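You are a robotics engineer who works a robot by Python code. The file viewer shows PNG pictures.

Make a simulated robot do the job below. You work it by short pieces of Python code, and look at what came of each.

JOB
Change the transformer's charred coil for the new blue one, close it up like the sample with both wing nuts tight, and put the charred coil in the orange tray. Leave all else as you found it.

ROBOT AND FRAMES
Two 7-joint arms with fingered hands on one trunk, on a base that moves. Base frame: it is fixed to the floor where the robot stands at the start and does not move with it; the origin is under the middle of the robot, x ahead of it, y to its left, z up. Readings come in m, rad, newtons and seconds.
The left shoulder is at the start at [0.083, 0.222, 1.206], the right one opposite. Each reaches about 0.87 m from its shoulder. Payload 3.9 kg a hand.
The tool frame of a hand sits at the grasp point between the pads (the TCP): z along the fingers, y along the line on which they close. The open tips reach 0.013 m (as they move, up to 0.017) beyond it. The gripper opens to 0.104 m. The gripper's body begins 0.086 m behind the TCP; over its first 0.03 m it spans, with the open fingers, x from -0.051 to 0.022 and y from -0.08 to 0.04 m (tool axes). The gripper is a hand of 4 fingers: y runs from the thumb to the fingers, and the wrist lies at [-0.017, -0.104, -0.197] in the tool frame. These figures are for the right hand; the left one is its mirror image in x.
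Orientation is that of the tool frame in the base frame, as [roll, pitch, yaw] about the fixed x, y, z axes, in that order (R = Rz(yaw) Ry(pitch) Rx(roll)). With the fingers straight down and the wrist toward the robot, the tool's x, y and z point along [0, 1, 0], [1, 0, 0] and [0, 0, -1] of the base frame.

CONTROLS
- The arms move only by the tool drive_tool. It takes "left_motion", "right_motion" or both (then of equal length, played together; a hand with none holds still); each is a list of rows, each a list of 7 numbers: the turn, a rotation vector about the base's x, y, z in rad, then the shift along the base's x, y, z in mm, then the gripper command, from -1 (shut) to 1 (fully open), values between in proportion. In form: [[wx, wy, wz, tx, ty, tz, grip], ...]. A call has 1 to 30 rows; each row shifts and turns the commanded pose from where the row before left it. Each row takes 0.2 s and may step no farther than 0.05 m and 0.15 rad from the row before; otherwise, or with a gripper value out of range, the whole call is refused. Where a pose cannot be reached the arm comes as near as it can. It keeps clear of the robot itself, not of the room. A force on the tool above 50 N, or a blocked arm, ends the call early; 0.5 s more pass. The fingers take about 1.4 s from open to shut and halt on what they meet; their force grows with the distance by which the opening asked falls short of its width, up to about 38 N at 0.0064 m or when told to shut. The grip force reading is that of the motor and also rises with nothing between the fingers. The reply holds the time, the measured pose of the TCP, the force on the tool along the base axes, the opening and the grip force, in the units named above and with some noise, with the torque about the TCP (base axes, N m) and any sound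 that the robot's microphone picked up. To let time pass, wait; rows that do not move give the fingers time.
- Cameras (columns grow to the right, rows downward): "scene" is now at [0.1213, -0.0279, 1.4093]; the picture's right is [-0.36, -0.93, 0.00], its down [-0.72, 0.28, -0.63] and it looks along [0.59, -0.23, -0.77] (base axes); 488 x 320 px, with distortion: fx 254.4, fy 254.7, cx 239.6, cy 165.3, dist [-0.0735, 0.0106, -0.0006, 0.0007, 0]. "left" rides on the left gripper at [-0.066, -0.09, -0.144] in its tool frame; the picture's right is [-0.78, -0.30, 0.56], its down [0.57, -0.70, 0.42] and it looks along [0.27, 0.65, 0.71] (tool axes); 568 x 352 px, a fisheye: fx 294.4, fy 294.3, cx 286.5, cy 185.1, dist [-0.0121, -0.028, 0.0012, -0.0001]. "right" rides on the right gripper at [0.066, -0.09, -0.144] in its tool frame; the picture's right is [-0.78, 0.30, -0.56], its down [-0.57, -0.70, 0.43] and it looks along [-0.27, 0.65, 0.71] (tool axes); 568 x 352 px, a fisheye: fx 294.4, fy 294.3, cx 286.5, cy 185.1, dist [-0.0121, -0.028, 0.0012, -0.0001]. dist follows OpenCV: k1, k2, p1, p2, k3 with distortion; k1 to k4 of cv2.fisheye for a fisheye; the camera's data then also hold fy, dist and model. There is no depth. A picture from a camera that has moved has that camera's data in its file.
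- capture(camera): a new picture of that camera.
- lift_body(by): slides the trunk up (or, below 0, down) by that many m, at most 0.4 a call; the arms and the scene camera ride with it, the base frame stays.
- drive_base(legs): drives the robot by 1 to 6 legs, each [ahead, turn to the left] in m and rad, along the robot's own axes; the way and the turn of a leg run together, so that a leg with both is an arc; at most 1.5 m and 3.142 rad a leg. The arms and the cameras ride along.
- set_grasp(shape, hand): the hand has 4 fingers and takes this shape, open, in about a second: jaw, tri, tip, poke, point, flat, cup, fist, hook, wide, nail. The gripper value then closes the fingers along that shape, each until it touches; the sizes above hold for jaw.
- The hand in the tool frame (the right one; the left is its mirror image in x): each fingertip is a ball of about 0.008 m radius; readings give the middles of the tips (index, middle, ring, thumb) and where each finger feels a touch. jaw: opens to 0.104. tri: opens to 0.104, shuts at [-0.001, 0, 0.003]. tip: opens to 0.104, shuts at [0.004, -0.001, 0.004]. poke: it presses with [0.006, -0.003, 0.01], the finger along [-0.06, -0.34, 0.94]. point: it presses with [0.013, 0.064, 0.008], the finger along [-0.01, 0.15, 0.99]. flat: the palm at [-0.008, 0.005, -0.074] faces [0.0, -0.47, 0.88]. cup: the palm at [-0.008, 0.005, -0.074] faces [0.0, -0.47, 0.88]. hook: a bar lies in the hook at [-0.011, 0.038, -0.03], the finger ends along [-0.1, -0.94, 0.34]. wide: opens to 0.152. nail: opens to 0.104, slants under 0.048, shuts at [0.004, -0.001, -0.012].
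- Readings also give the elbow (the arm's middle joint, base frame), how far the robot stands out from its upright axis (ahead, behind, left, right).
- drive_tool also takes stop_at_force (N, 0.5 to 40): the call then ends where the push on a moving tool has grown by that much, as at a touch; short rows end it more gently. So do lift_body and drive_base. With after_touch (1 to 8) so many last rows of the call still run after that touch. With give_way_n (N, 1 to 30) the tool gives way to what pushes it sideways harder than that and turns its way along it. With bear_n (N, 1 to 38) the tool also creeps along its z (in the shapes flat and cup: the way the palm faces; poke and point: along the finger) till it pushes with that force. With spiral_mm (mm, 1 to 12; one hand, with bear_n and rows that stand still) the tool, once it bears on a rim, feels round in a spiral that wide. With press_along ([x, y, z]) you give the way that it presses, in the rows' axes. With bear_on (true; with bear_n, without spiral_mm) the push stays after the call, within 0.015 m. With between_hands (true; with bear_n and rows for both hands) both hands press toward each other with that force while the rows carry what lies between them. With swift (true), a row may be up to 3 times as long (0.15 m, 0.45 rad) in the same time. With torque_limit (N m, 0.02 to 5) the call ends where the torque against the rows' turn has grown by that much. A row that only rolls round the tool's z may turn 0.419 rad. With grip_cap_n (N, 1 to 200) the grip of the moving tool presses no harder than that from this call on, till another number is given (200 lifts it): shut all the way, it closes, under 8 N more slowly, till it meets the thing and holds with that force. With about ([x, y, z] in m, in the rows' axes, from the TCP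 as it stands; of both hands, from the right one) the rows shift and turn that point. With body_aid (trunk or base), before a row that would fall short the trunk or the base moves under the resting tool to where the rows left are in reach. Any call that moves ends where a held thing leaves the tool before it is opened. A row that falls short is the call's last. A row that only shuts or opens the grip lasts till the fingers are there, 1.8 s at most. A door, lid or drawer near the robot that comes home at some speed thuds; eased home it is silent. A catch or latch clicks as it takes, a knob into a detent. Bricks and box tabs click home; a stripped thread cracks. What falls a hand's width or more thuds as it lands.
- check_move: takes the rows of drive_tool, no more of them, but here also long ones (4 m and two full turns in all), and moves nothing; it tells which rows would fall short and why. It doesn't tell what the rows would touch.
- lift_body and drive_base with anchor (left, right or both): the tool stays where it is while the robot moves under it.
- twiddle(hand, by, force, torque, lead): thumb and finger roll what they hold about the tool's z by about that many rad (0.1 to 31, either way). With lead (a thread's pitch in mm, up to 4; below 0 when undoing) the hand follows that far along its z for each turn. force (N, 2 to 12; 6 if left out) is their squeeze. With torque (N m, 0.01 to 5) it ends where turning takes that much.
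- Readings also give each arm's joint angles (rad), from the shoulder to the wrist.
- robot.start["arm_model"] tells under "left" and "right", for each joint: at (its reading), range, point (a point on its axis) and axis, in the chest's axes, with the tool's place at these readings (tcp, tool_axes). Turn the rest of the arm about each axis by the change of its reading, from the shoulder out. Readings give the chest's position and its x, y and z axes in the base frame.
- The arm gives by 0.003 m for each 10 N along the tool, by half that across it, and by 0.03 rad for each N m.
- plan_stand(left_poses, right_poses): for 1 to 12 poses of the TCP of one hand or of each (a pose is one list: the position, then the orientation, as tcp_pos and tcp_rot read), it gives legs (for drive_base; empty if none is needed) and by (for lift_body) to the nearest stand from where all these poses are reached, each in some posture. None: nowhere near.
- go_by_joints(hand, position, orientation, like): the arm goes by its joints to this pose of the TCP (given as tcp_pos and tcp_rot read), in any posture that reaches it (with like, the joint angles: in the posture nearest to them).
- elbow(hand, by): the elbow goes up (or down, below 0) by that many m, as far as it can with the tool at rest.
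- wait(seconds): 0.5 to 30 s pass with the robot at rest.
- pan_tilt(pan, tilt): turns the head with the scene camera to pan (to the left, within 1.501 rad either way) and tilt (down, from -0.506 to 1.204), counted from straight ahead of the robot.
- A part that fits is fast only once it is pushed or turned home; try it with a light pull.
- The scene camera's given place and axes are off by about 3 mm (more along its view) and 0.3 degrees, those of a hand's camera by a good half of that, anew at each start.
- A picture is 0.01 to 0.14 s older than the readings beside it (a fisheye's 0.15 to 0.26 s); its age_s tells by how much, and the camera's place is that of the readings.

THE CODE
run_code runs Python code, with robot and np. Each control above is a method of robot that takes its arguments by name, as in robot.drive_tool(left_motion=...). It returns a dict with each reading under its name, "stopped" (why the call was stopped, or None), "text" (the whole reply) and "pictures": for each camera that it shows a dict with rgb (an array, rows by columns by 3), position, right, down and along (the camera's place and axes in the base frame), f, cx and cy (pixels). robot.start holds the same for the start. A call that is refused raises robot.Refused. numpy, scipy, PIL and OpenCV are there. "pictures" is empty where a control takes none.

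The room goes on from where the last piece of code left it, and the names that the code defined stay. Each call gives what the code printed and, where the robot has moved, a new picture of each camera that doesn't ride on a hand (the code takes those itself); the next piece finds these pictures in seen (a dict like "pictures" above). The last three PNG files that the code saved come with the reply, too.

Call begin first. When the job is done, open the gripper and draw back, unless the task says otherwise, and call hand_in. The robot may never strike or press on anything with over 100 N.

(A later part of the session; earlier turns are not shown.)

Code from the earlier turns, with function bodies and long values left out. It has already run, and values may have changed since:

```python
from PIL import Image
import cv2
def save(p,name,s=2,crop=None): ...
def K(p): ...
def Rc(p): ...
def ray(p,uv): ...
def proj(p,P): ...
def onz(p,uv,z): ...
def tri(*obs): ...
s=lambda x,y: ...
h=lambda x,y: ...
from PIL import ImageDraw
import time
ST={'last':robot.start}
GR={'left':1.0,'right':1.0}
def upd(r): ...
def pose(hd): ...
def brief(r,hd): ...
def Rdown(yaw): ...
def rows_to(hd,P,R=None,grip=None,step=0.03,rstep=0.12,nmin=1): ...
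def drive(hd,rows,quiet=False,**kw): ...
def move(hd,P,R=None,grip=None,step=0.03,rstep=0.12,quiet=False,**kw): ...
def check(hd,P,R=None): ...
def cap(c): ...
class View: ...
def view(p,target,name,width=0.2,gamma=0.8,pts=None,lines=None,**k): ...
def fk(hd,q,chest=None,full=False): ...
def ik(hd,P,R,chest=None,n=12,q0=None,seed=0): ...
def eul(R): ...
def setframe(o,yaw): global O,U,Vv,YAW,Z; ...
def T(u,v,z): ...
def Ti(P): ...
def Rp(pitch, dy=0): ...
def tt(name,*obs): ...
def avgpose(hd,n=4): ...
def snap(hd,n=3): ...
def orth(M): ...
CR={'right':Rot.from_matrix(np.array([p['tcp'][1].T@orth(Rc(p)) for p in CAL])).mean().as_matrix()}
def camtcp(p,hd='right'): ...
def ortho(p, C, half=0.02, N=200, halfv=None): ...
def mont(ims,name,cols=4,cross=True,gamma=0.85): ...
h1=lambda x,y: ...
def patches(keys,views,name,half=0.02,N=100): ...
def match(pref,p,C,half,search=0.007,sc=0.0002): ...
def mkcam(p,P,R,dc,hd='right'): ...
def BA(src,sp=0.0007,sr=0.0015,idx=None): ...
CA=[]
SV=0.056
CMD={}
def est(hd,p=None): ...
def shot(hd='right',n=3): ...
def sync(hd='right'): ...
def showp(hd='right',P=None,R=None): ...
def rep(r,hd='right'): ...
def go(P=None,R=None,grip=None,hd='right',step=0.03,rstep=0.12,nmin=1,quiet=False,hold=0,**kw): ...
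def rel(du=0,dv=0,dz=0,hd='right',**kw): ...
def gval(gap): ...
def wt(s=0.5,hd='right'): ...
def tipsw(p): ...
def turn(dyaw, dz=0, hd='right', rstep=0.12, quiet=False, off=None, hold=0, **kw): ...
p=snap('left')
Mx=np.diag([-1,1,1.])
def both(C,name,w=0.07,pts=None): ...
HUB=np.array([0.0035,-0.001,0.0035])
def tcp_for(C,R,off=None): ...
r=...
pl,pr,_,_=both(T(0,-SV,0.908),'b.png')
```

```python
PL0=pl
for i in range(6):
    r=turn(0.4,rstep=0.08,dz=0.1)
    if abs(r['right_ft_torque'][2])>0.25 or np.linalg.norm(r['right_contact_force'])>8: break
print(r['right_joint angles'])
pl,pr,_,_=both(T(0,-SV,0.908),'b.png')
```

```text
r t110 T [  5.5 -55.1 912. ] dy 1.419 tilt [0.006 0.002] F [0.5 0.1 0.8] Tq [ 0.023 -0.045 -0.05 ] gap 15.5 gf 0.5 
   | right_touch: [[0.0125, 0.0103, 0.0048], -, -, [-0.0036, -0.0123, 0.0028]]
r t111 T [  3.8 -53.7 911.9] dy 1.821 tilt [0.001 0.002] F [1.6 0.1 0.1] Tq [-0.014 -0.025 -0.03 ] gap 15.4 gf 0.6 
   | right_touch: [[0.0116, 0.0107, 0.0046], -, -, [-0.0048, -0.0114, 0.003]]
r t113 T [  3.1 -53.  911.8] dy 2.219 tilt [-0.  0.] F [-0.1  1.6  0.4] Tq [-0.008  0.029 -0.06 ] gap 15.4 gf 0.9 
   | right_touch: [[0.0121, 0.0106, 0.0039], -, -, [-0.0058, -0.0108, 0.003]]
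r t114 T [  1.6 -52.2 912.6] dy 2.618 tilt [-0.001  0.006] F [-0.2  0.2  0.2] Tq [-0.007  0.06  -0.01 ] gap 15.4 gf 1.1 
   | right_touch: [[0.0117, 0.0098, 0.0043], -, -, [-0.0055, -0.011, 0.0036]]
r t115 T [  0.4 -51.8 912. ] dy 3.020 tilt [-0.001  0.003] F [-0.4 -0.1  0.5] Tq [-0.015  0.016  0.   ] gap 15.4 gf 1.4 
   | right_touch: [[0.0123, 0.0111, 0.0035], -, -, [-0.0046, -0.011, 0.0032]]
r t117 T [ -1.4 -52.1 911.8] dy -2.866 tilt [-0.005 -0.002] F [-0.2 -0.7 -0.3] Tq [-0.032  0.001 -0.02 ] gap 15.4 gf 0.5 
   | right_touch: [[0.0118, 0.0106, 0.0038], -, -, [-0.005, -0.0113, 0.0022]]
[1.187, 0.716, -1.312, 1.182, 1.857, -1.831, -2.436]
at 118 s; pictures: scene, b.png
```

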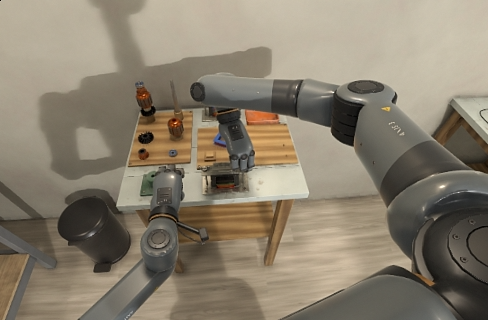

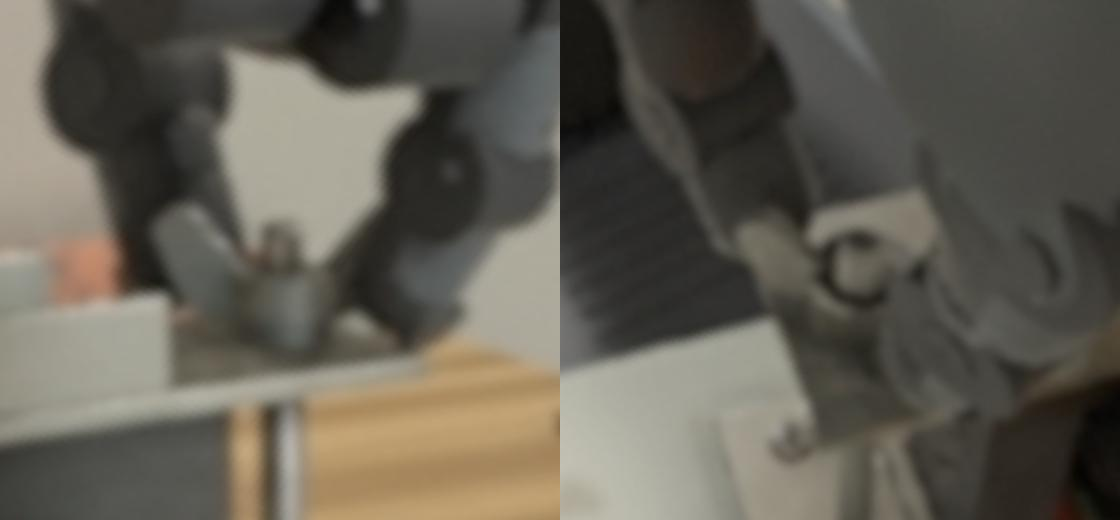

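```python
def curdy(hd='right'):
    Rl=np.array([U,Vv,Z])@CMD[hd][1]; a=np.arctan2(Rl[1,1],Rl[0,1]); return a if a>-1.8 else a+2*np.pi
NUT={'R':dict(C=T(0,-SV,0),turned=2.52)}
def sideview(C,w=0.05,N=300):
    pl=shot('left'); return View(pl,C,w,W=N,H=N).img
def stroke(C,z0,a0,a1,dz,lift=0.022,rstep=0.11,pic=True,back=0.25,**kw):
    # fingers are assumed to be up. go to a0, down to z0, turn to a1, back off, up
    turn(a0-curdy(),rstep=0.15,quiet=True)
    go(tcp_for(C+Z*(z0+lift),Rp(0,a0)),Rp(0,a0),quiet=True)
    r=go(tcp_for(C+Z*z0,Rp(0,a0)),step=0.005,stop_at_force=3,quiet=True)
    if r['stopped']: return False
    r=turn(a1-a0,dz=dz,rstep=rstep,**kw)
    ok=not r['stopped']
    turn(-np.sign(a1-a0)*back,quiet=True)
    rel(dz=lift*1000,step=0.008,quiet=True)
    return ok
turn(-0.25,quiet=True); rel(dz=22,step=0.008)
CRn=NUT['R']['C']
SVs=[]
print(stroke(CRn,0.9095,0.0,2.79,0.3)); SVs.append(sideview(CRn+Z*0.91))
print(stroke(CRn,0.9098,-0.62,2.79,0.4)); SVs.append(sideview(CRn+Z*0.91))
print(stroke(CRn,0.9102,-0.62,2.79,0.4)); SVs.append(sideview(CRn+Z*0.91))
NUT['R']['turned']+=2.515+2*np.pi
mont(SVs,'m.png',4)
```

```text
r t119 T [ -0.8 -51.9 913.3] dy -3.073 tilt [-0.004 -0.002] F [ 1.8 -0.   0.2] Tq [ 0.025 -0.014 -0.04 ] gap 16.6 gf 0.1 STOP: stopped in row 3 (right hand): the held thing left the tool; the commanded pose is now the measured one
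   | stopped in row 3 (right hand): the held thing left the tool; the commanded pose is now the measured one
r t120 T [ -0.5 -52.1 933.7] dy -3.074 tilt [-0.003 -0.   ] F [-0.1 -0.  -0.1] Tq [ 0.026  0.018 -0.02 ] gap 16.6 gf 0.0 
r t132 T [  0.3 -51.9 913. ] dy 2.795 tilt [-0.004 -0.003] F [-0.2  0.3 -0.1] Tq [-0.033 -0.03  -0.03 ] gap 17.5 gf 0.1 
   | right_touch: [[0.012, 0.0098, 0.004], -, -, [-0.0061, -0.0115, 0.0022]]
True
r t148 T [  0.6 -51.3 912.3] dy 2.790 tilt [0.    0.001] F [ 0.7 -0.5 -0.4] Tq [-0.003  0.01   0.   ] gap 16.0 gf 0.1 
   | right_touch: [[0.0119, 0.0098, 0.0045], -, -, [-0.0049, -0.0112, 0.0022]]
True
r t165 T [  0.6 -51.3 911.9] dy 2.788 tilt [-0.001 -0.002] F [-1.2  1.2  0.3] Tq [-0.03   0.033 -0.05 ] gap 17.6 gf 0.1 
   | right_touch: [[0.0106, 0.0128, 0.006], -, -, [-0.004, -0.0142, 0.0019]]
True
at 167 s; pictures: scene, m.png
```

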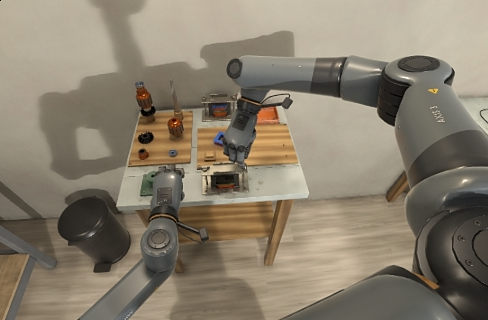

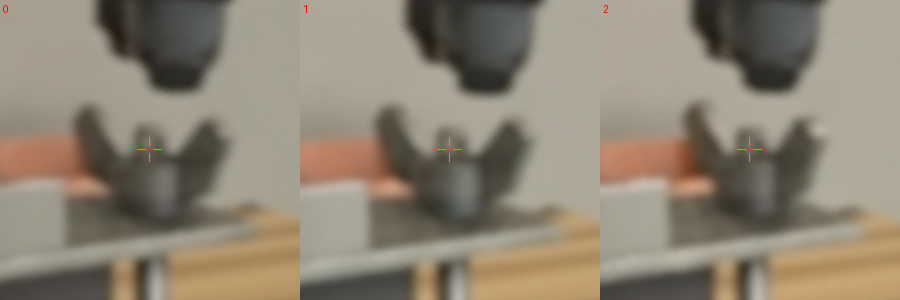

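```python
PLfix=shot('left')
def sideview(C,w=0.05,N=280):
    p=snap('left'); q=dict(PLfix); q['rgb']=p['rgb']; return View(q,C,w,W=N,H=N).img
t0=time.time()
SVs=[sideview(CRn+Z*0.91)]
def rise(n): return NUT[n]['turned']/(2*np.pi)*0.0008
for i in range(4):
    ok=stroke(CRn,0.9092+rise('R'),-0.62,2.79,0.4)
    if not ok: break
    NUT['R']['turned']+=np.pi
    SVs.append(sideview(CRn+Z*0.91))
print(NUT['R']['turned']/2/np.pi,time.time()-t0)
mont(SVs,'m.png',4)
```

```text
r t182 T [  1.7 -50.9 912.3] dy 2.789 tilt [0.    0.001] F [-0.7  1.3  0.5] Tq [ 0.003 -0.01  -0.04 ] gap 12.9 gf 0.8 
   | right_touch: [[0.0127, 0.0091, 0.004], -, -, [0.0, -0.0117, 0.0062]]
r t198 T [  1.4 -51.3 911.5] dy 2.782 tilt [-0.004 -0.   ] F [-0.3  0.  -0.5] Tq [0.026 0.018 0.   ] gap 19.0 gf 3.3 
   | right_touch: [[0.0085, 0.0124, 0.0058], -, -, [-0.0028, -0.0134, 0.0017]]
r t200 T [  2.3 -51.7 911.6] dy 2.535 tilt [-0.002 -0.004] F [ 0.2 -0.8  0.7] Tq [-0.001  0.041  0.   ] gap 14.9 gf 0.1 STOP: stopped in row 2 (right hand): the held thing left the tool; the commanded pose is now the measured one
   | right_touch: [[0.0098, 0.0172, 0.0124], -, -, -]
   | stopped in row 2 (right hand): the held thing left the tool; the commanded pose is now the measured one
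r t208 T [ -0.2 -59.2 917.5] dy -0.620 tilt [0.006 0.003] F [ 0.4 -0.2  4.7] Tq [ 0.008 -0.029  0.01 ] gap 10.7 gf 8.8 STOP: stopped in row 5 (right hand): the force on the tool changed by as much as was asked; the commanded pose now lies on the row's line, as far along as the tool got
   | right_touch: [[0.0069, 0.0056, 0.0088], -, -, [0.0005, -0.0069, 0.0078]]
   | stopped in row 5 (right hand): the force on the tool changed by as much as was asked; the commanded pose now lies on the row's line, as far along as the tool got
2.8013451384676933 57.28319263458252
at 208 s; pictures: scene, m.png
```

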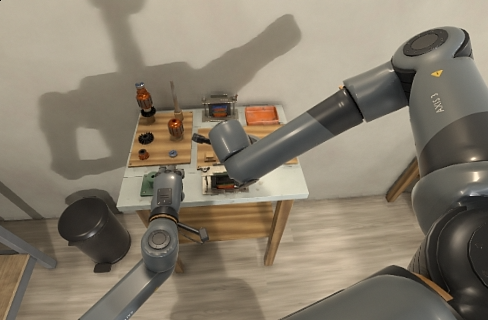

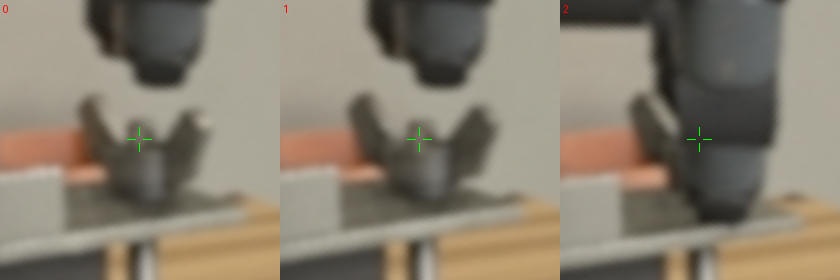

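```python
def gop(P,R=None,**kw):
    # persistent go: repeat when the call only ended because contact was lost
    for k in range(4):
        r=go(P,R,**kw)
        if not (r['stopped'] and 'left the tool' in r['stopped']): break
    return r
gop(tcp_for(CRn+Z*0.935,CMD['right'][1]),step=0.008)
go(grip=gval(26),hold=1); go(grip=gval(16),hold=1); print(ST['last']['right_fingertips'])
gop(tcp_for(CRn+Z*0.95,Rp(0,-0.62)),Rp(0,-0.62))
pl,pr,va,vb=both(T(0,-SV,0.908),'b.png')
mont([ortho(pr,T(0,-SV,0.915),0.025,400)],'m.png')
```

```text
r t209 T [ -2.7 -60.4 927.6] dy -0.620 tilt [0.001 0.003] F [-0.4 -0.2  0.2] Tq [-0.012  0.007  0.02 ] gap 17.2 gf 0.0 STOP: stopped in row 3 (right hand): the held thing left the tool; the commanded pose is now the measured one
   | stopped in row 3 (right hand): the held thing left the tool; the commanded pose is now the measured one
r t210 T [ -1.5 -59.  939.3] dy -0.620 tilt [0.002 0.004] F [ 0.1 -0.2 -0.9] Tq [0.   0.   0.03] gap 17.3 gf 0.0 
r t211 T [ -1.6 -59.  938.9] dy -0.619 tilt [0.002 0.002] F [-0.5 -0.   0.1] Tq [ 0.015 -0.016  0.05 ] gap 26.6 gf 0.0 
   | right_mean force: [0.08, -0.11, -0.04]
r t212 T [ -1.4 -59.  939. ] dy -0.619 tilt [0.002 0.003] F [-0.7  0.2 -0.4] Tq [ 0.001 -0.041  0.   ] gap 16.6 gf 0.0 
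   | right_mean force: [-0.18, 0.0, -0.2]
[[0.008, 0.0096, 0.0022], [-0.0105, -0.0039, -0.0474], [-0.03, -0.0072, -0.0542], [0.0003, -0.0126, 0.0008]]
r t212 T [ -1.9 -59.5 954.1] dy -0.620 tilt [0.002 0.002] F [-0.7 -0.3  0.1] Tq [-0.001 -0.032 -0.01 ] gap 15.5 gf 0.0
at 214 s; pictures: scene, b.png, m.png
```

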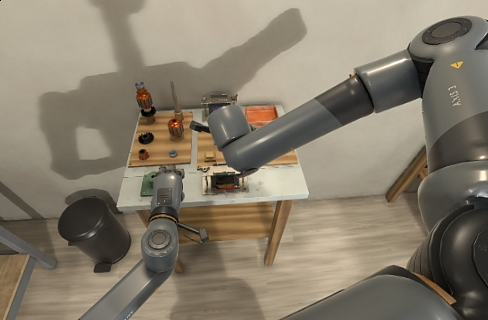

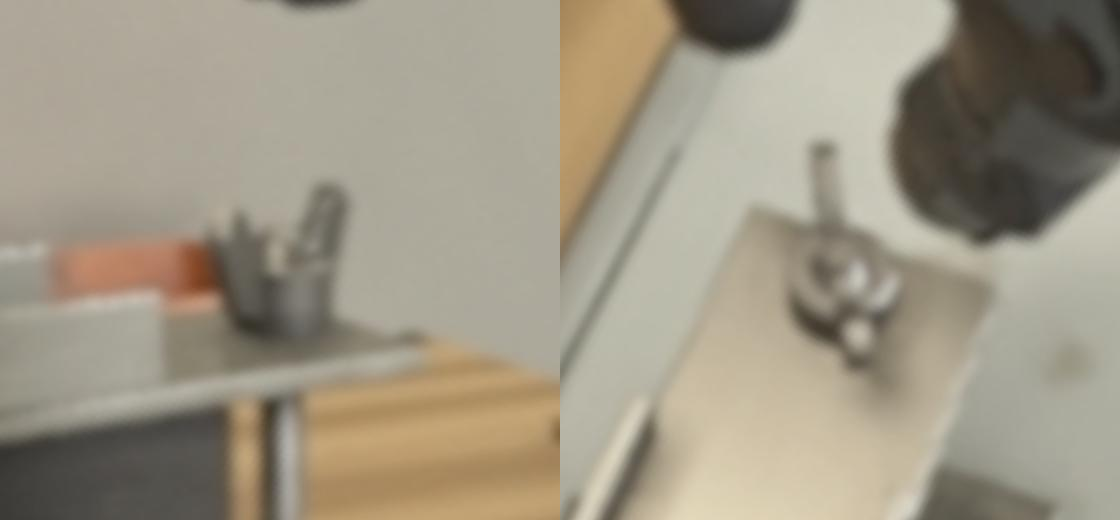

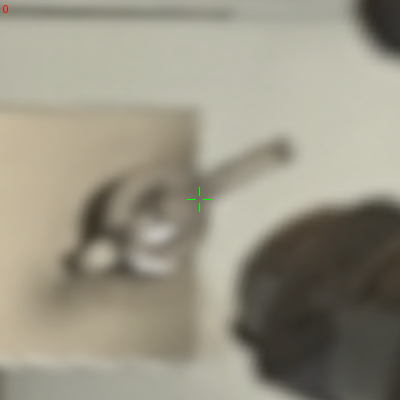

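```python
NUT['R']['turned']=16.2
HUB=np.array([0.0037,-0.001,0.0035])
def turnto(a,dz=0,**kw):
    for k in range(4):
        r=turn(a-curdy(),dz=dz if k==0 else 0,**kw)
        if not (r['stopped'] and 'left the tool' in r['stopped']): break
    return r
def stroke(C,z0,a0,a1,dz,lift=0.022,rstep=0.12,back=0.2,gap=17,**kw):
    assert Ti(CMD['right'][0])[2]>z0+0.0035+0.017
    GR['right']=gval(gap)
    turnto(a0,rstep=0.15,quiet=True)
    gop(tcp_for(C+Z*(z0+lift),Rp(0,a0)),Rp(0,a0),quiet=True)
    r=go(tcp_for(C+Z*z0,Rp(0,a0)),step=0.005,stop_at_force=3,quiet=True)
    if r['stopped']: return False
    r=turnto(a1,dz=dz,rstep=rstep,**kw)
    ok=not r['stopped']
    GR['right']=gval(gap+4)
    turnto(a1-np.sign(a1-a0)*back,quiet=True)
    gop(tcp_for(C+Z*(z0+lift+dz/1000),CMD['right'][1]),step=0.008,quiet=True)
    return ok
SVs=[]
t0=time.time()
ok=stroke(CRn,0.9092+rise('R'),0.5,2.79,0.2); NUT['R']['turned']=17.6; SVs.append(sideview(CRn+Z*0.91))
for i in range(3):
    if not ok: break
    ok=stroke(CRn,0.9092+rise('R'),-0.7,2.79,0.4)
    if not ok: break
    NUT['R']['turned']+=np.pi
    SVs.append(sideview(CRn+Z*0.91))
print(NUT['R']['turned']/2/np.pi,time.time()-t0)
mont(SVs,'m.png',4)
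```

```text
r t222 T [ -0.8 -53.  915.6] dy 2.793 tilt [-0.004  0.001] F [-2.1  0.8  0.7] Tq [ 0.012 -0.007 -0.06 ] gap 17.3 gf 0.0 
   | right_touch: [[0.0107, 0.0099, 0.0022], -, -, [-0.0058, -0.0126, 0.0032]]
r t238 T [  0.1 -52.7 915.4] dy 2.793 tilt [-0.001 -0.002] F [1.  1.2 1.2] Tq [-0.019 -0.006 -0.03 ] gap 11.6 gf 0.6 
   | right_touch: [[0.0114, 0.0085, 0.0043], -, -, [-0.0012, -0.0086, 0.0045]]
r t253 T [ -0.  -51.2 916.4] dy 2.795 tilt [-0.001 -0.003] F [1.  0.1 0.8] Tq [ 0.003 -0.01  -0.03 ] gap 17.2 gf 2.4 
   | right_touch: [[0.0118, 0.0075, 0.0035], -, -, [0.0013, -0.0079, 0.0061]]
r t268 T [  0.2 -53.  915.5] dy 2.795 tilt [-0.002  0.003] F [ 0.  -0.1  0. ] Tq [0.   0.   0.01] gap 15.1 gf 0.1 
4.301126998417359 55.851051807403564
at 271 s; pictures: scene, m.png
```

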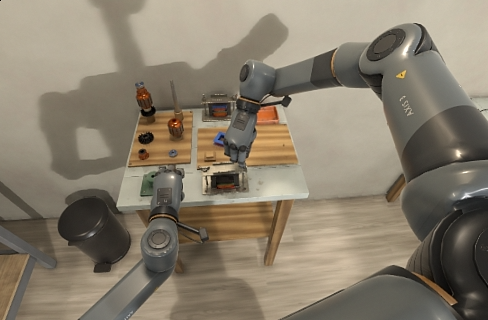

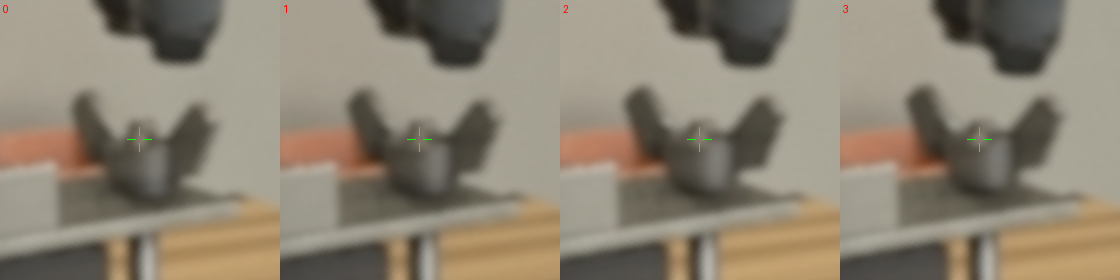

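```python
print(ST['last']['right_joint angles'],ST['last']['right_elbow'],ST['last']['chest position'])
def wingtop(img,w=0.05):
    g=cv2.GaussianBlur(img.astype(np.float32).mean(2),(0,0),1.5); N=g.shape[0]; out=[]
    for x0,x1 in ((55,115),(185,235)):
        bg=np.median(g[10:40,10:50]); col=g[:,x0:x1].min(1); 
        ys=[y for y in range(int(N*0.26),N//2) if col[y]<bg*0.78]
        out.append(round((N/2-ys[0])*w/N*1000,2) if ys else None)
    return out
print([wingtop(a) for a in SVs])
turnto(0.8,rstep=0.15)
print(ST['last']['right_joint angles'],ST['last']['right_elbow'])
r=upd(robot.elbow(hand='right',by=-0.15)); rep(r); print(r['right_joint angles'],r['right_elbow'])
sync()
def strokes(n,key,C,lift=0.024):
    ims=[]
    for i in range(n):
        gop(tcp_for(C+Z*(0.9092+rise(key)+lift),CMD['right'][1]),quiet=True)
        ok=stroke(C,0.9092+rise(key),-0.7,2.79,0.4,lift=lift)
        if not ok: break
        NUT[key]['turned']+=np.pi
        ims.append(sideview(C+Z*0.91)); print('turns %.2f'%(NUT[key]['turned']/2/np.pi),wingtop(ims[-1]),ST['last']['right_joint angles'])
    return ims
SVs=strokes(4,'R',CRn); mont(SVs,'m.png',4)
```

```text
[1.503, 0.897, -2.152, 1.063, -0.382, 1.333, 0.777] [0.3424, -0.3649, 1.3026] [-0.0004, -0.0006, 1.2724]
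[[8.75, 6.61], [9.11, 7.14], [9.64, 7.86], [9.82, 12.14]]
r t274 T [  3.  -59.6 937.6] dy 0.805 tilt [-0.003  0.005] F [-0.  -0.6  0.6] Tq [-0.032  0.001  0.02 ] gap 18.7 gf 0.2 
[1.778, 1.281, -2.492, 1.888, -0.192, -0.084, 2.061] [0.2646, -0.4338, 1.3769]
r t276 T [  3.2 -59.4 938.2] dy 0.801 tilt [0.003 0.002] F [-0.1 -0.   0.3] Tq [0.011 0.034 0.01 ] gap 18.7 gf 0.1 
[0.634, 1.346, -1.049, 2.077, 0.869, -0.675, 0.588] [0.1948, -0.4852, 1.229]
r t288 T [ -0.  -51.9 915.6] dy 2.800 tilt [ 0.003 -0.005] F [ 0.7  0.3 -1. ] Tq [ 0.021 -0.036  0.   ] gap 15.5 gf 0.1 
turns 4.80 [9.82, 7.86] [1.054, 0.934, -1.096, 1.353, 2.019, -1.559, -1.759]
r t303 T [  0.  -52.5 915.1] dy 2.800 tilt [-0.001  0.004] F [ 0.8 -0.5 -0.9] Tq [-0.01  -0.003  0.01 ] gap 15.8 gf 0.0 
turns 5.30 [10.0, 7.86] [1.129, 0.948, -1.211, 1.335, 2.098, -1.518, -1.792]
r t319 T [  0.2 -52.7 915.6] dy 2.802 tilt [ 0.001 -0.004] F [ 0.3 -0.1  0.1] Tq [0.   0.   0.01] gap 15.7 gf 0.1 
turns 5.80 [9.64, 7.86] [1.216, 0.967, -1.344, 1.33, 2.189, -1.466, -1.827]
r t335 T [  0.  -53.6 915. ] dy 2.799 tilt [ 0.001 -0.003] F [ 0.7 -0.5 -0.4] Tq [0.   0.   0.01] gap 15.6 gf 0.0 
turns 6.30 [9.82, 7.86] [1.283, 0.965, -1.457, 1.319, 2.257, -1.426, -1.864]
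at 337 s; pictures: scene, m.png
```

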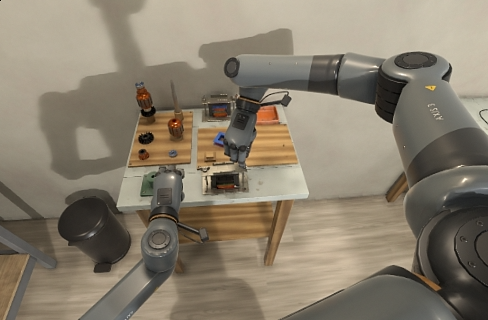

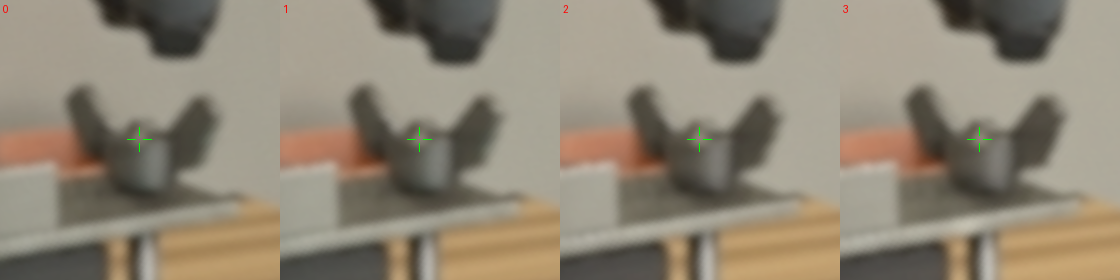

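```python
ok=stroke(CRn,0.9105,-0.7,1.15,0,lift=0.026)
r=upd(robot.elbow(hand='right',by=-0.08)); print(r['right_joint angles']); sync()
gop(tcp_for(CRn+Z*0.945,Rp(0,1.1)),Rp(0,1.1))
ims=[]
for sh in ('tip','nail'):
    r=upd(robot.set_grasp(shape=sh,hand='right'))
    go(grip=gval(14),hold=3); print(ST['last']['right_fingertips'])
    pr=shot(); pl=shot('left')
    view(pl,CRn+Z*0.94,sh+'.png',0.10,pts=list(tipsw(pr)[[0,3]])+[pr['est'][0]])
```

```text
r t348 T [  3.8 -57.4 911.8] dy 1.156 tilt [-0.005 -0.002] F [-0.5 -0.6  0. ] Tq [-0.018  0.026  0.   ] gap 16.4 gf 0.1 
   | right_touch: [[0.0132, 0.0164, 0.0134], -, -, -]
[0.808, 1.389, -1.218, 2.053, 1.086, -0.572, 0.356]
r t353 T [  4.2 -55.8 949.3] dy 1.098 tilt [ 0.007 -0.001] F [-1.   0.3 -0.4] Tq [ 0.029  0.008 -0.01 ] gap 19.9 gf 0.2 
r t357 T [  4.1 -56.1 949.1] dy 1.096 tilt [ 0.006 -0.001] F [-1.2 -0.8  0.2] Tq [0.005 0.054 0.03 ] gap 14.8 gf 0.1 
   | right_mean force: [0.05, 0.0, 0.02]
[[0.0076, 0.0129, 0.004], [-0.0109, -0.0027, -0.0463], [-0.0303, -0.0074, -0.0532], [0.0007, -0.0146, 0.0016]]
r t361 T [  4.1 -56.  949.1] dy 1.096 tilt [ 0.006 -0.001] F [ 0.1 -1.2  0.4] Tq [ 0.014  0.025 -0.01 ] gap 14.6 gf 0.0 
   | right_mean force: [-0.2, 0.0, 0.12]
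[[0.0085, 0.0142, -0.0124], [-0.0109, -0.0027, -0.0463], [-0.0303, -0.0074, -0.0532], [0.0, -0.0161, -0.0129]]
at 362 s; pictures: scene, tip.png, nail.png
```

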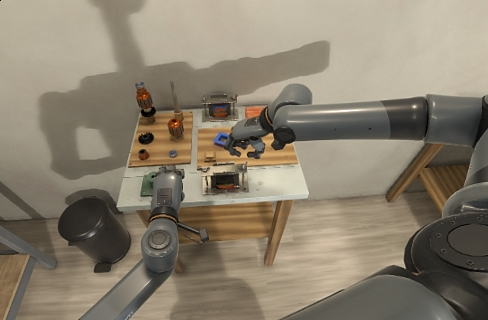

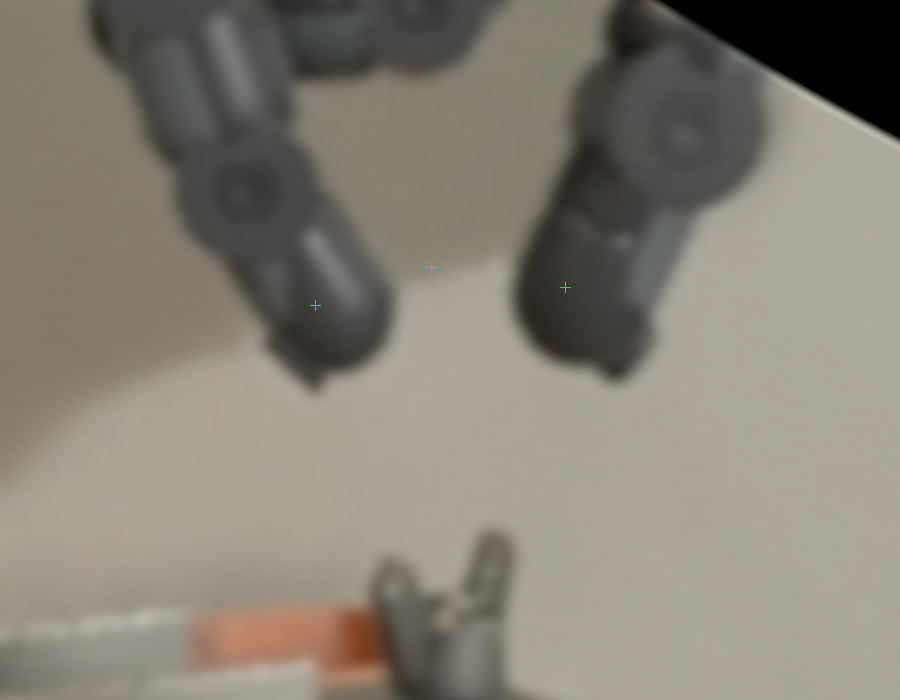

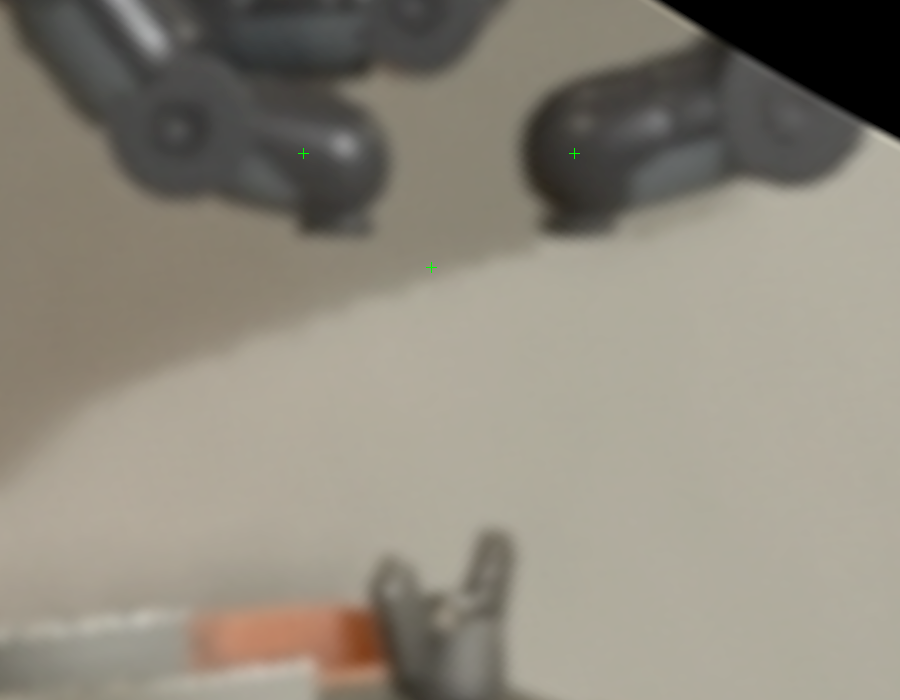

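```python
NAIL=np.array([0.0042,-0.001,-0.0035])  # point between the nails' undersides (nut's bottom centre)
go(grip=gval(23),hold=1)
gop(tcp_for(CRn+Z*0.935,Rp(0,-0.5),NAIL),Rp(0,-0.5))
pr=shot(); mont([ortho(pr,T(0,-SV,0.917),0.025,500),ortho(pr,T(0,-SV,0.898),0.025,500)],'m.png')
save(pr,'r.png')
```

```text
r t363 T [  4.1 -56.1 949.1] dy 1.096 tilt [ 0.006 -0.001] F [-0.7  0.3 -0.6] Tq [ 0.003 -0.01   0.01 ] gap 23.1 gf 0.1 
   | right_mean force: [-0.01, 0.1, -0.06]
r t366 T [ -1.4 -60.2 933.5] dy -0.501 tilt [-0.    -0.006] F [-0.4 -0.1  0. ] Tq [0.026 0.018 0.01 ] gap 23.1 gf 0.0
at 367 s; pictures: scene, m.png, r.png
```

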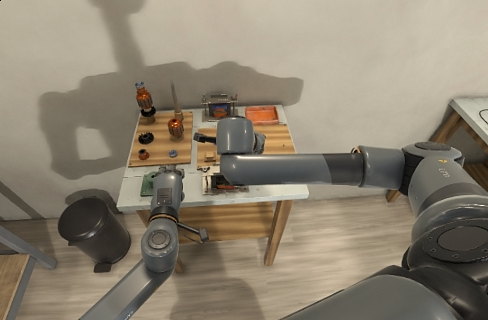

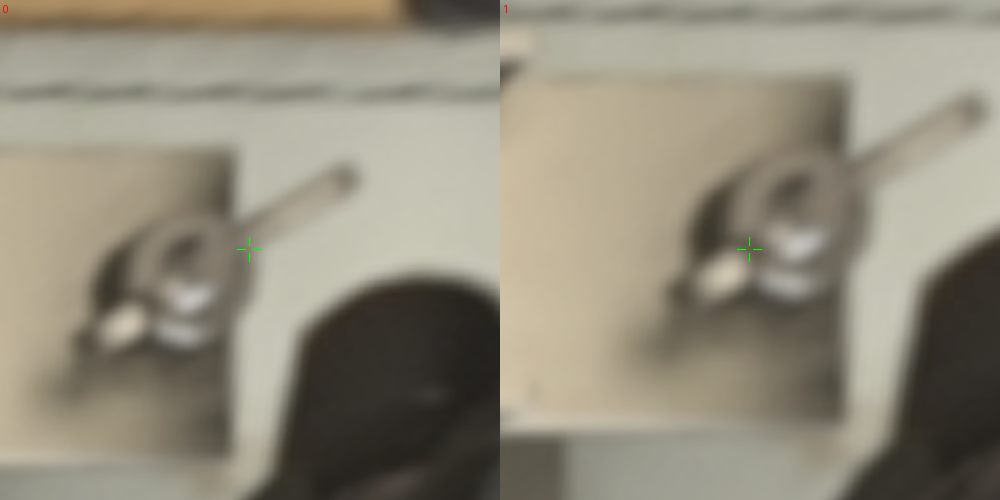

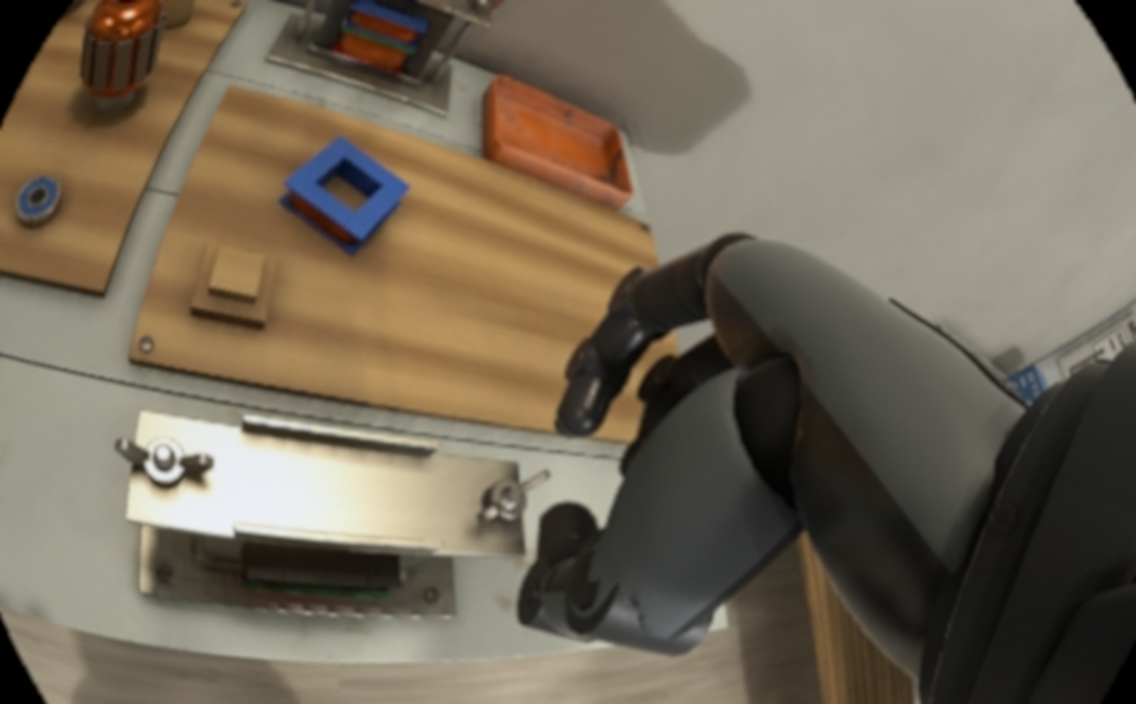

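```python
CRn=T(0,-0.0552,0)
gop(tcp_for(CRn+Z*0.93,Rp(0,0.32),NAIL),Rp(0,0.32)); sync()
r=go(tcp_for(CRn+Z*0.9008,Rp(0,0.32),NAIL),Rp(0,0.32),step=0.004,stop_at_force=3)
both(CRn+Z*0.908,'b0.png')
r=go(grip=-1,grip_cap_n=5,hold=3); print(r['right_fingertips'])
pl,pr,_,_=both(CRn+Z*0.908,'b.png')
```

```text
r t369 T [  3.4 -58.8 929.4] dy 0.318 tilt [ 0.007 -0.007] F [-0.6 -0.8 -0.7] Tq [-0.015  0.016  0.03 ] gap 23.1 gf 0.1 
r t371 T [  1.3 -58.7 895.7] dy 0.319 tilt [-0.002  0.003] F [-0.1 -0.7  1.2] Tq [-0.034  0.011  0.02 ] gap 23.1 gf 0.1 
   | right_touch: [-, [-0.008, 0.0033, -0.0216], -, -]
r t374 T [  1.9 -58.7 895.5] dy 0.319 tilt [-0.002  0.003] F [-0.2  0.8  0.4] Tq [ 0.016  0.015 -0.02 ] gap 11.3 gf 2.7 
   | right_mean force: [0.41, -0.01, 0.53]
   | right_touch: [[0.0057, 0.0071, -0.0123], -, -, [0.0022, -0.0055, -0.0132]]
[[0.0075, 0.0121, -0.0113], [-0.0111, -0.0026, -0.0514], [-0.0298, -0.006, -0.0597], [0.0002, -0.0142, -0.0137]]
at 375 s; pictures: scene, b0.png, b.png
```

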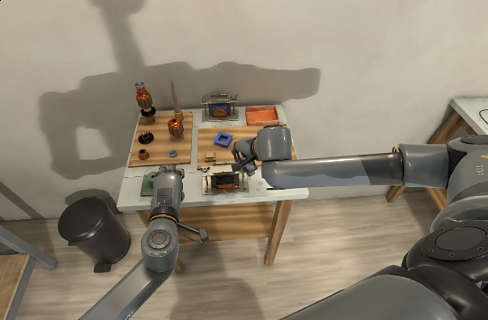

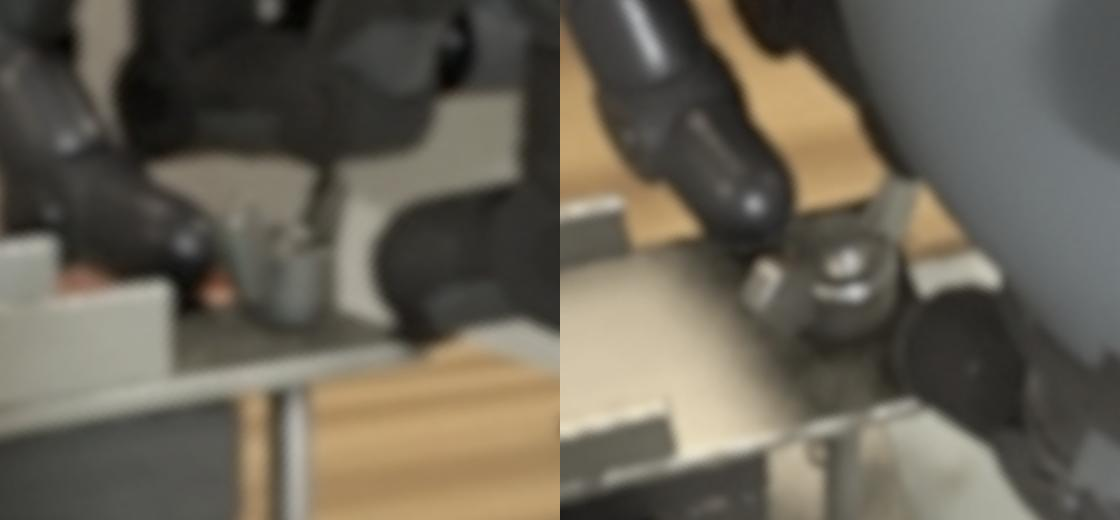

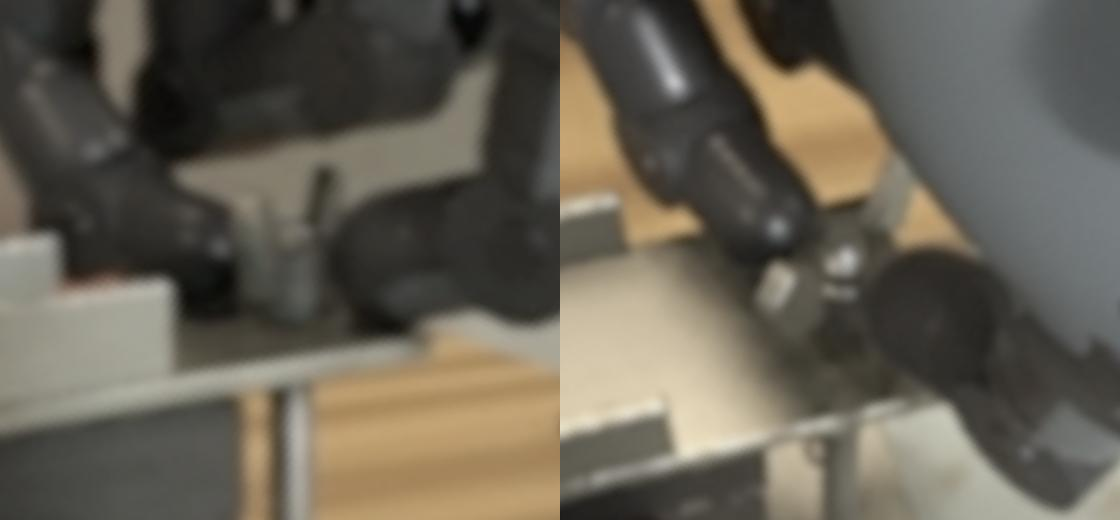

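```python
wt(1)
r=rel(dz=4,step=0.001,stop_at_force=3)
if not r['stopped']: r=rel(dz=16,step=0.002,stop_at_force=3)
print(r['right_fingertips'])
pl,pr,va,vb=both(CRn+Z*0.915,'b.png')
```

```text
r t376 T [  1.8 -58.9 895.6] dy 0.319 tilt [-0.001  0.003] F [ 1.6 -0.2 -0.3] Tq [0.007 0.012 0.03 ] gap 11.4 gf 2.6 
   | right_mean force: [0.49, 0.09, -0.1]
   | right_touch: [[0.006, 0.0059, -0.0116], -, -, [0.0026, -0.0071, -0.013]]
r t377 T [  2.7 -58.4 900.2] dy 0.318 tilt [-0.001  0.003] F [-0.7 -0.6  1.1] Tq [-0.006  0.019  0.03 ] gap 11.3 gf 3.1 
   | right_touch: [[0.0066, 0.0066, -0.0124], -, -, [0.002, -0.0064, -0.0137]]
r t379 T [  2.3 -59.9 915. ] dy 0.318 tilt [-0.001  0.003] F [-0.3 -0.3 -0.6] Tq [0.014 0.025 0.04 ] gap 11.3 gf 3.0 
   | right_touch: [[0.0065, 0.0057, -0.0124], -, -, [0.0012, -0.0064, -0.0136]]
[[0.0075, 0.0121, -0.0113], [-0.0111, -0.0026, -0.0514], [-0.0298, -0.006, -0.0597], [0.0002, -0.0142, -0.0137]]
at 380 s; pictures: scene, b.png
```

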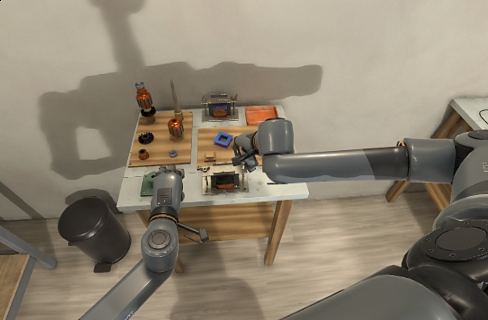

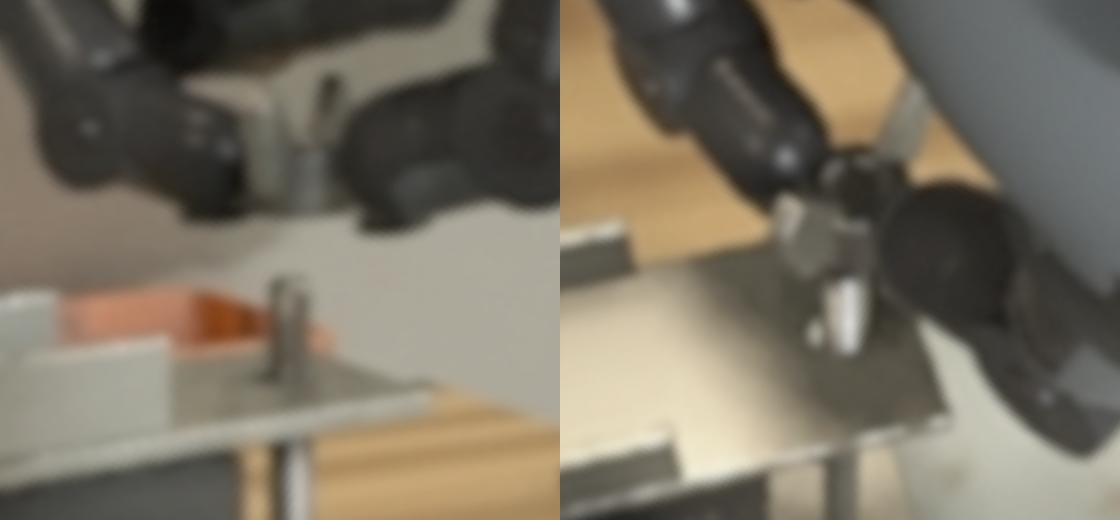

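```python
rel(dz=40,step=0.008)
def omap(p,C,half,halfv,name,N=800,grid=0.05):
    im=Image.fromarray(ortho(p,C,half,N,halfv)); dr=ImageDraw.Draw(im); c=Ti(C); sc=N/(2*half)
    for u in np.arange(-0.2,0.5,grid):
        y=im.height/2-(u-c[0])*sc; dr.line([0,y,im.width,y],fill=(0,255,255)); dr.text((2,y),'%.3f'%u,fill=(255,0,0))
    for v in np.arange(-0.4,0.4,grid):
        x_=im.width/2-(v-c[1])*sc; dr.line([x_,0,x_,im.height],fill=(0,255,255)); dr.text((x_+2,2),'%.3f'%v,fill=(255,0,0))
    im.save(name)
omap(CA[1],T(0.14,-0.08,0.828),0.22,0.22,'m.png')
omap(CA[10],T(0.14,-0.08,0.828),0.22,0.22,'m2.png')
```

```text
r t382 T [  1.8 -60.6 955.5] dy 0.318 tilt [-0.001  0.003] F [ 1.2  0.1 -0.1] Tq [ 0.021 -0.036 -0.01 ] gap 11.3 gf 2.8 
   | right_touch: [[0.0062, 0.0071, -0.012], -, -, [0.001, -0.0066, -0.014]]
at 382 s; pictures: scene, m.png, m2.png
```

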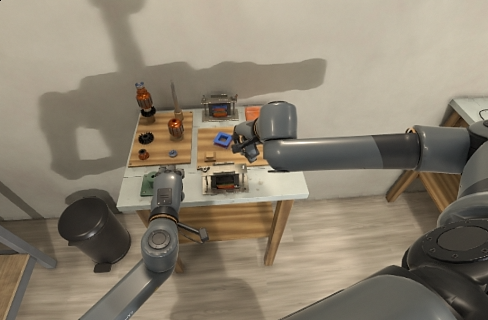

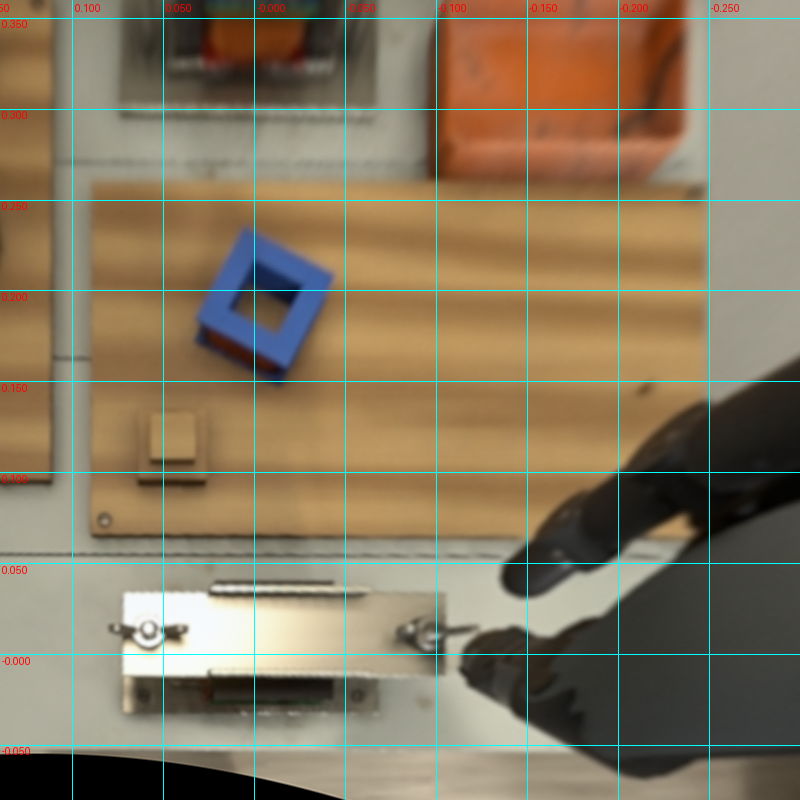

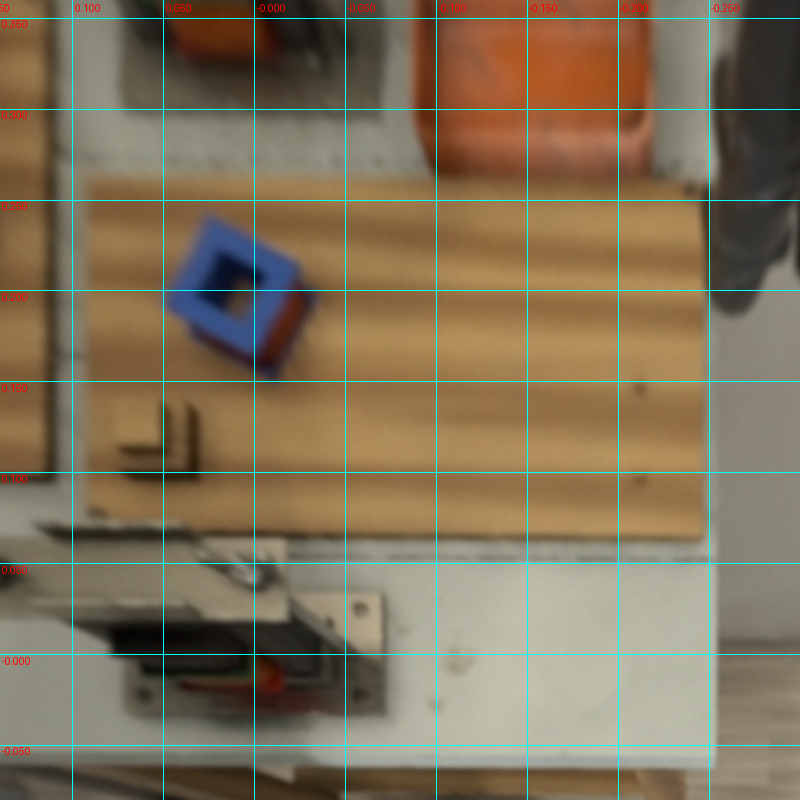

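```python
go(tcp_for(T(0.06,-0.16,0.96),Rp(0,0.32),NAIL),step=0.015)
go(tcp_for(T(0.12,-0.245,0.90),Rp(0,0.32),NAIL),step=0.015)
pa=shot(); Va=view(pa,T(0.12,-0.213,0.83),'v.png',0.10); save(pa,'r.png')
```

```text
r t384 T [  62.3 -163.5  954.8] dy 0.319 tilt [-0.001  0.004] F [-1.6 -0.3  0.2] Tq [-0.025  0.014  0.03 ] gap 11.3 gf 3.1 
   | right_touch: [[0.0062, 0.0058, -0.0121], -, -, [0.0008, -0.0072, -0.0142]]
r t386 T [ 122.9 -249.   894.8] dy 0.319 tilt [-0.001  0.003] F [0.7 0.6 0.7] Tq [-0.006  0.019 -0.03 ] gap 11.3 gf 3.2 
   | right_touch: [[0.0057, 0.0059, -0.0121], -, -, [0.0009, -0.0075, -0.0137]]
at 387 s; pictures: scene, v.png, r.png
```

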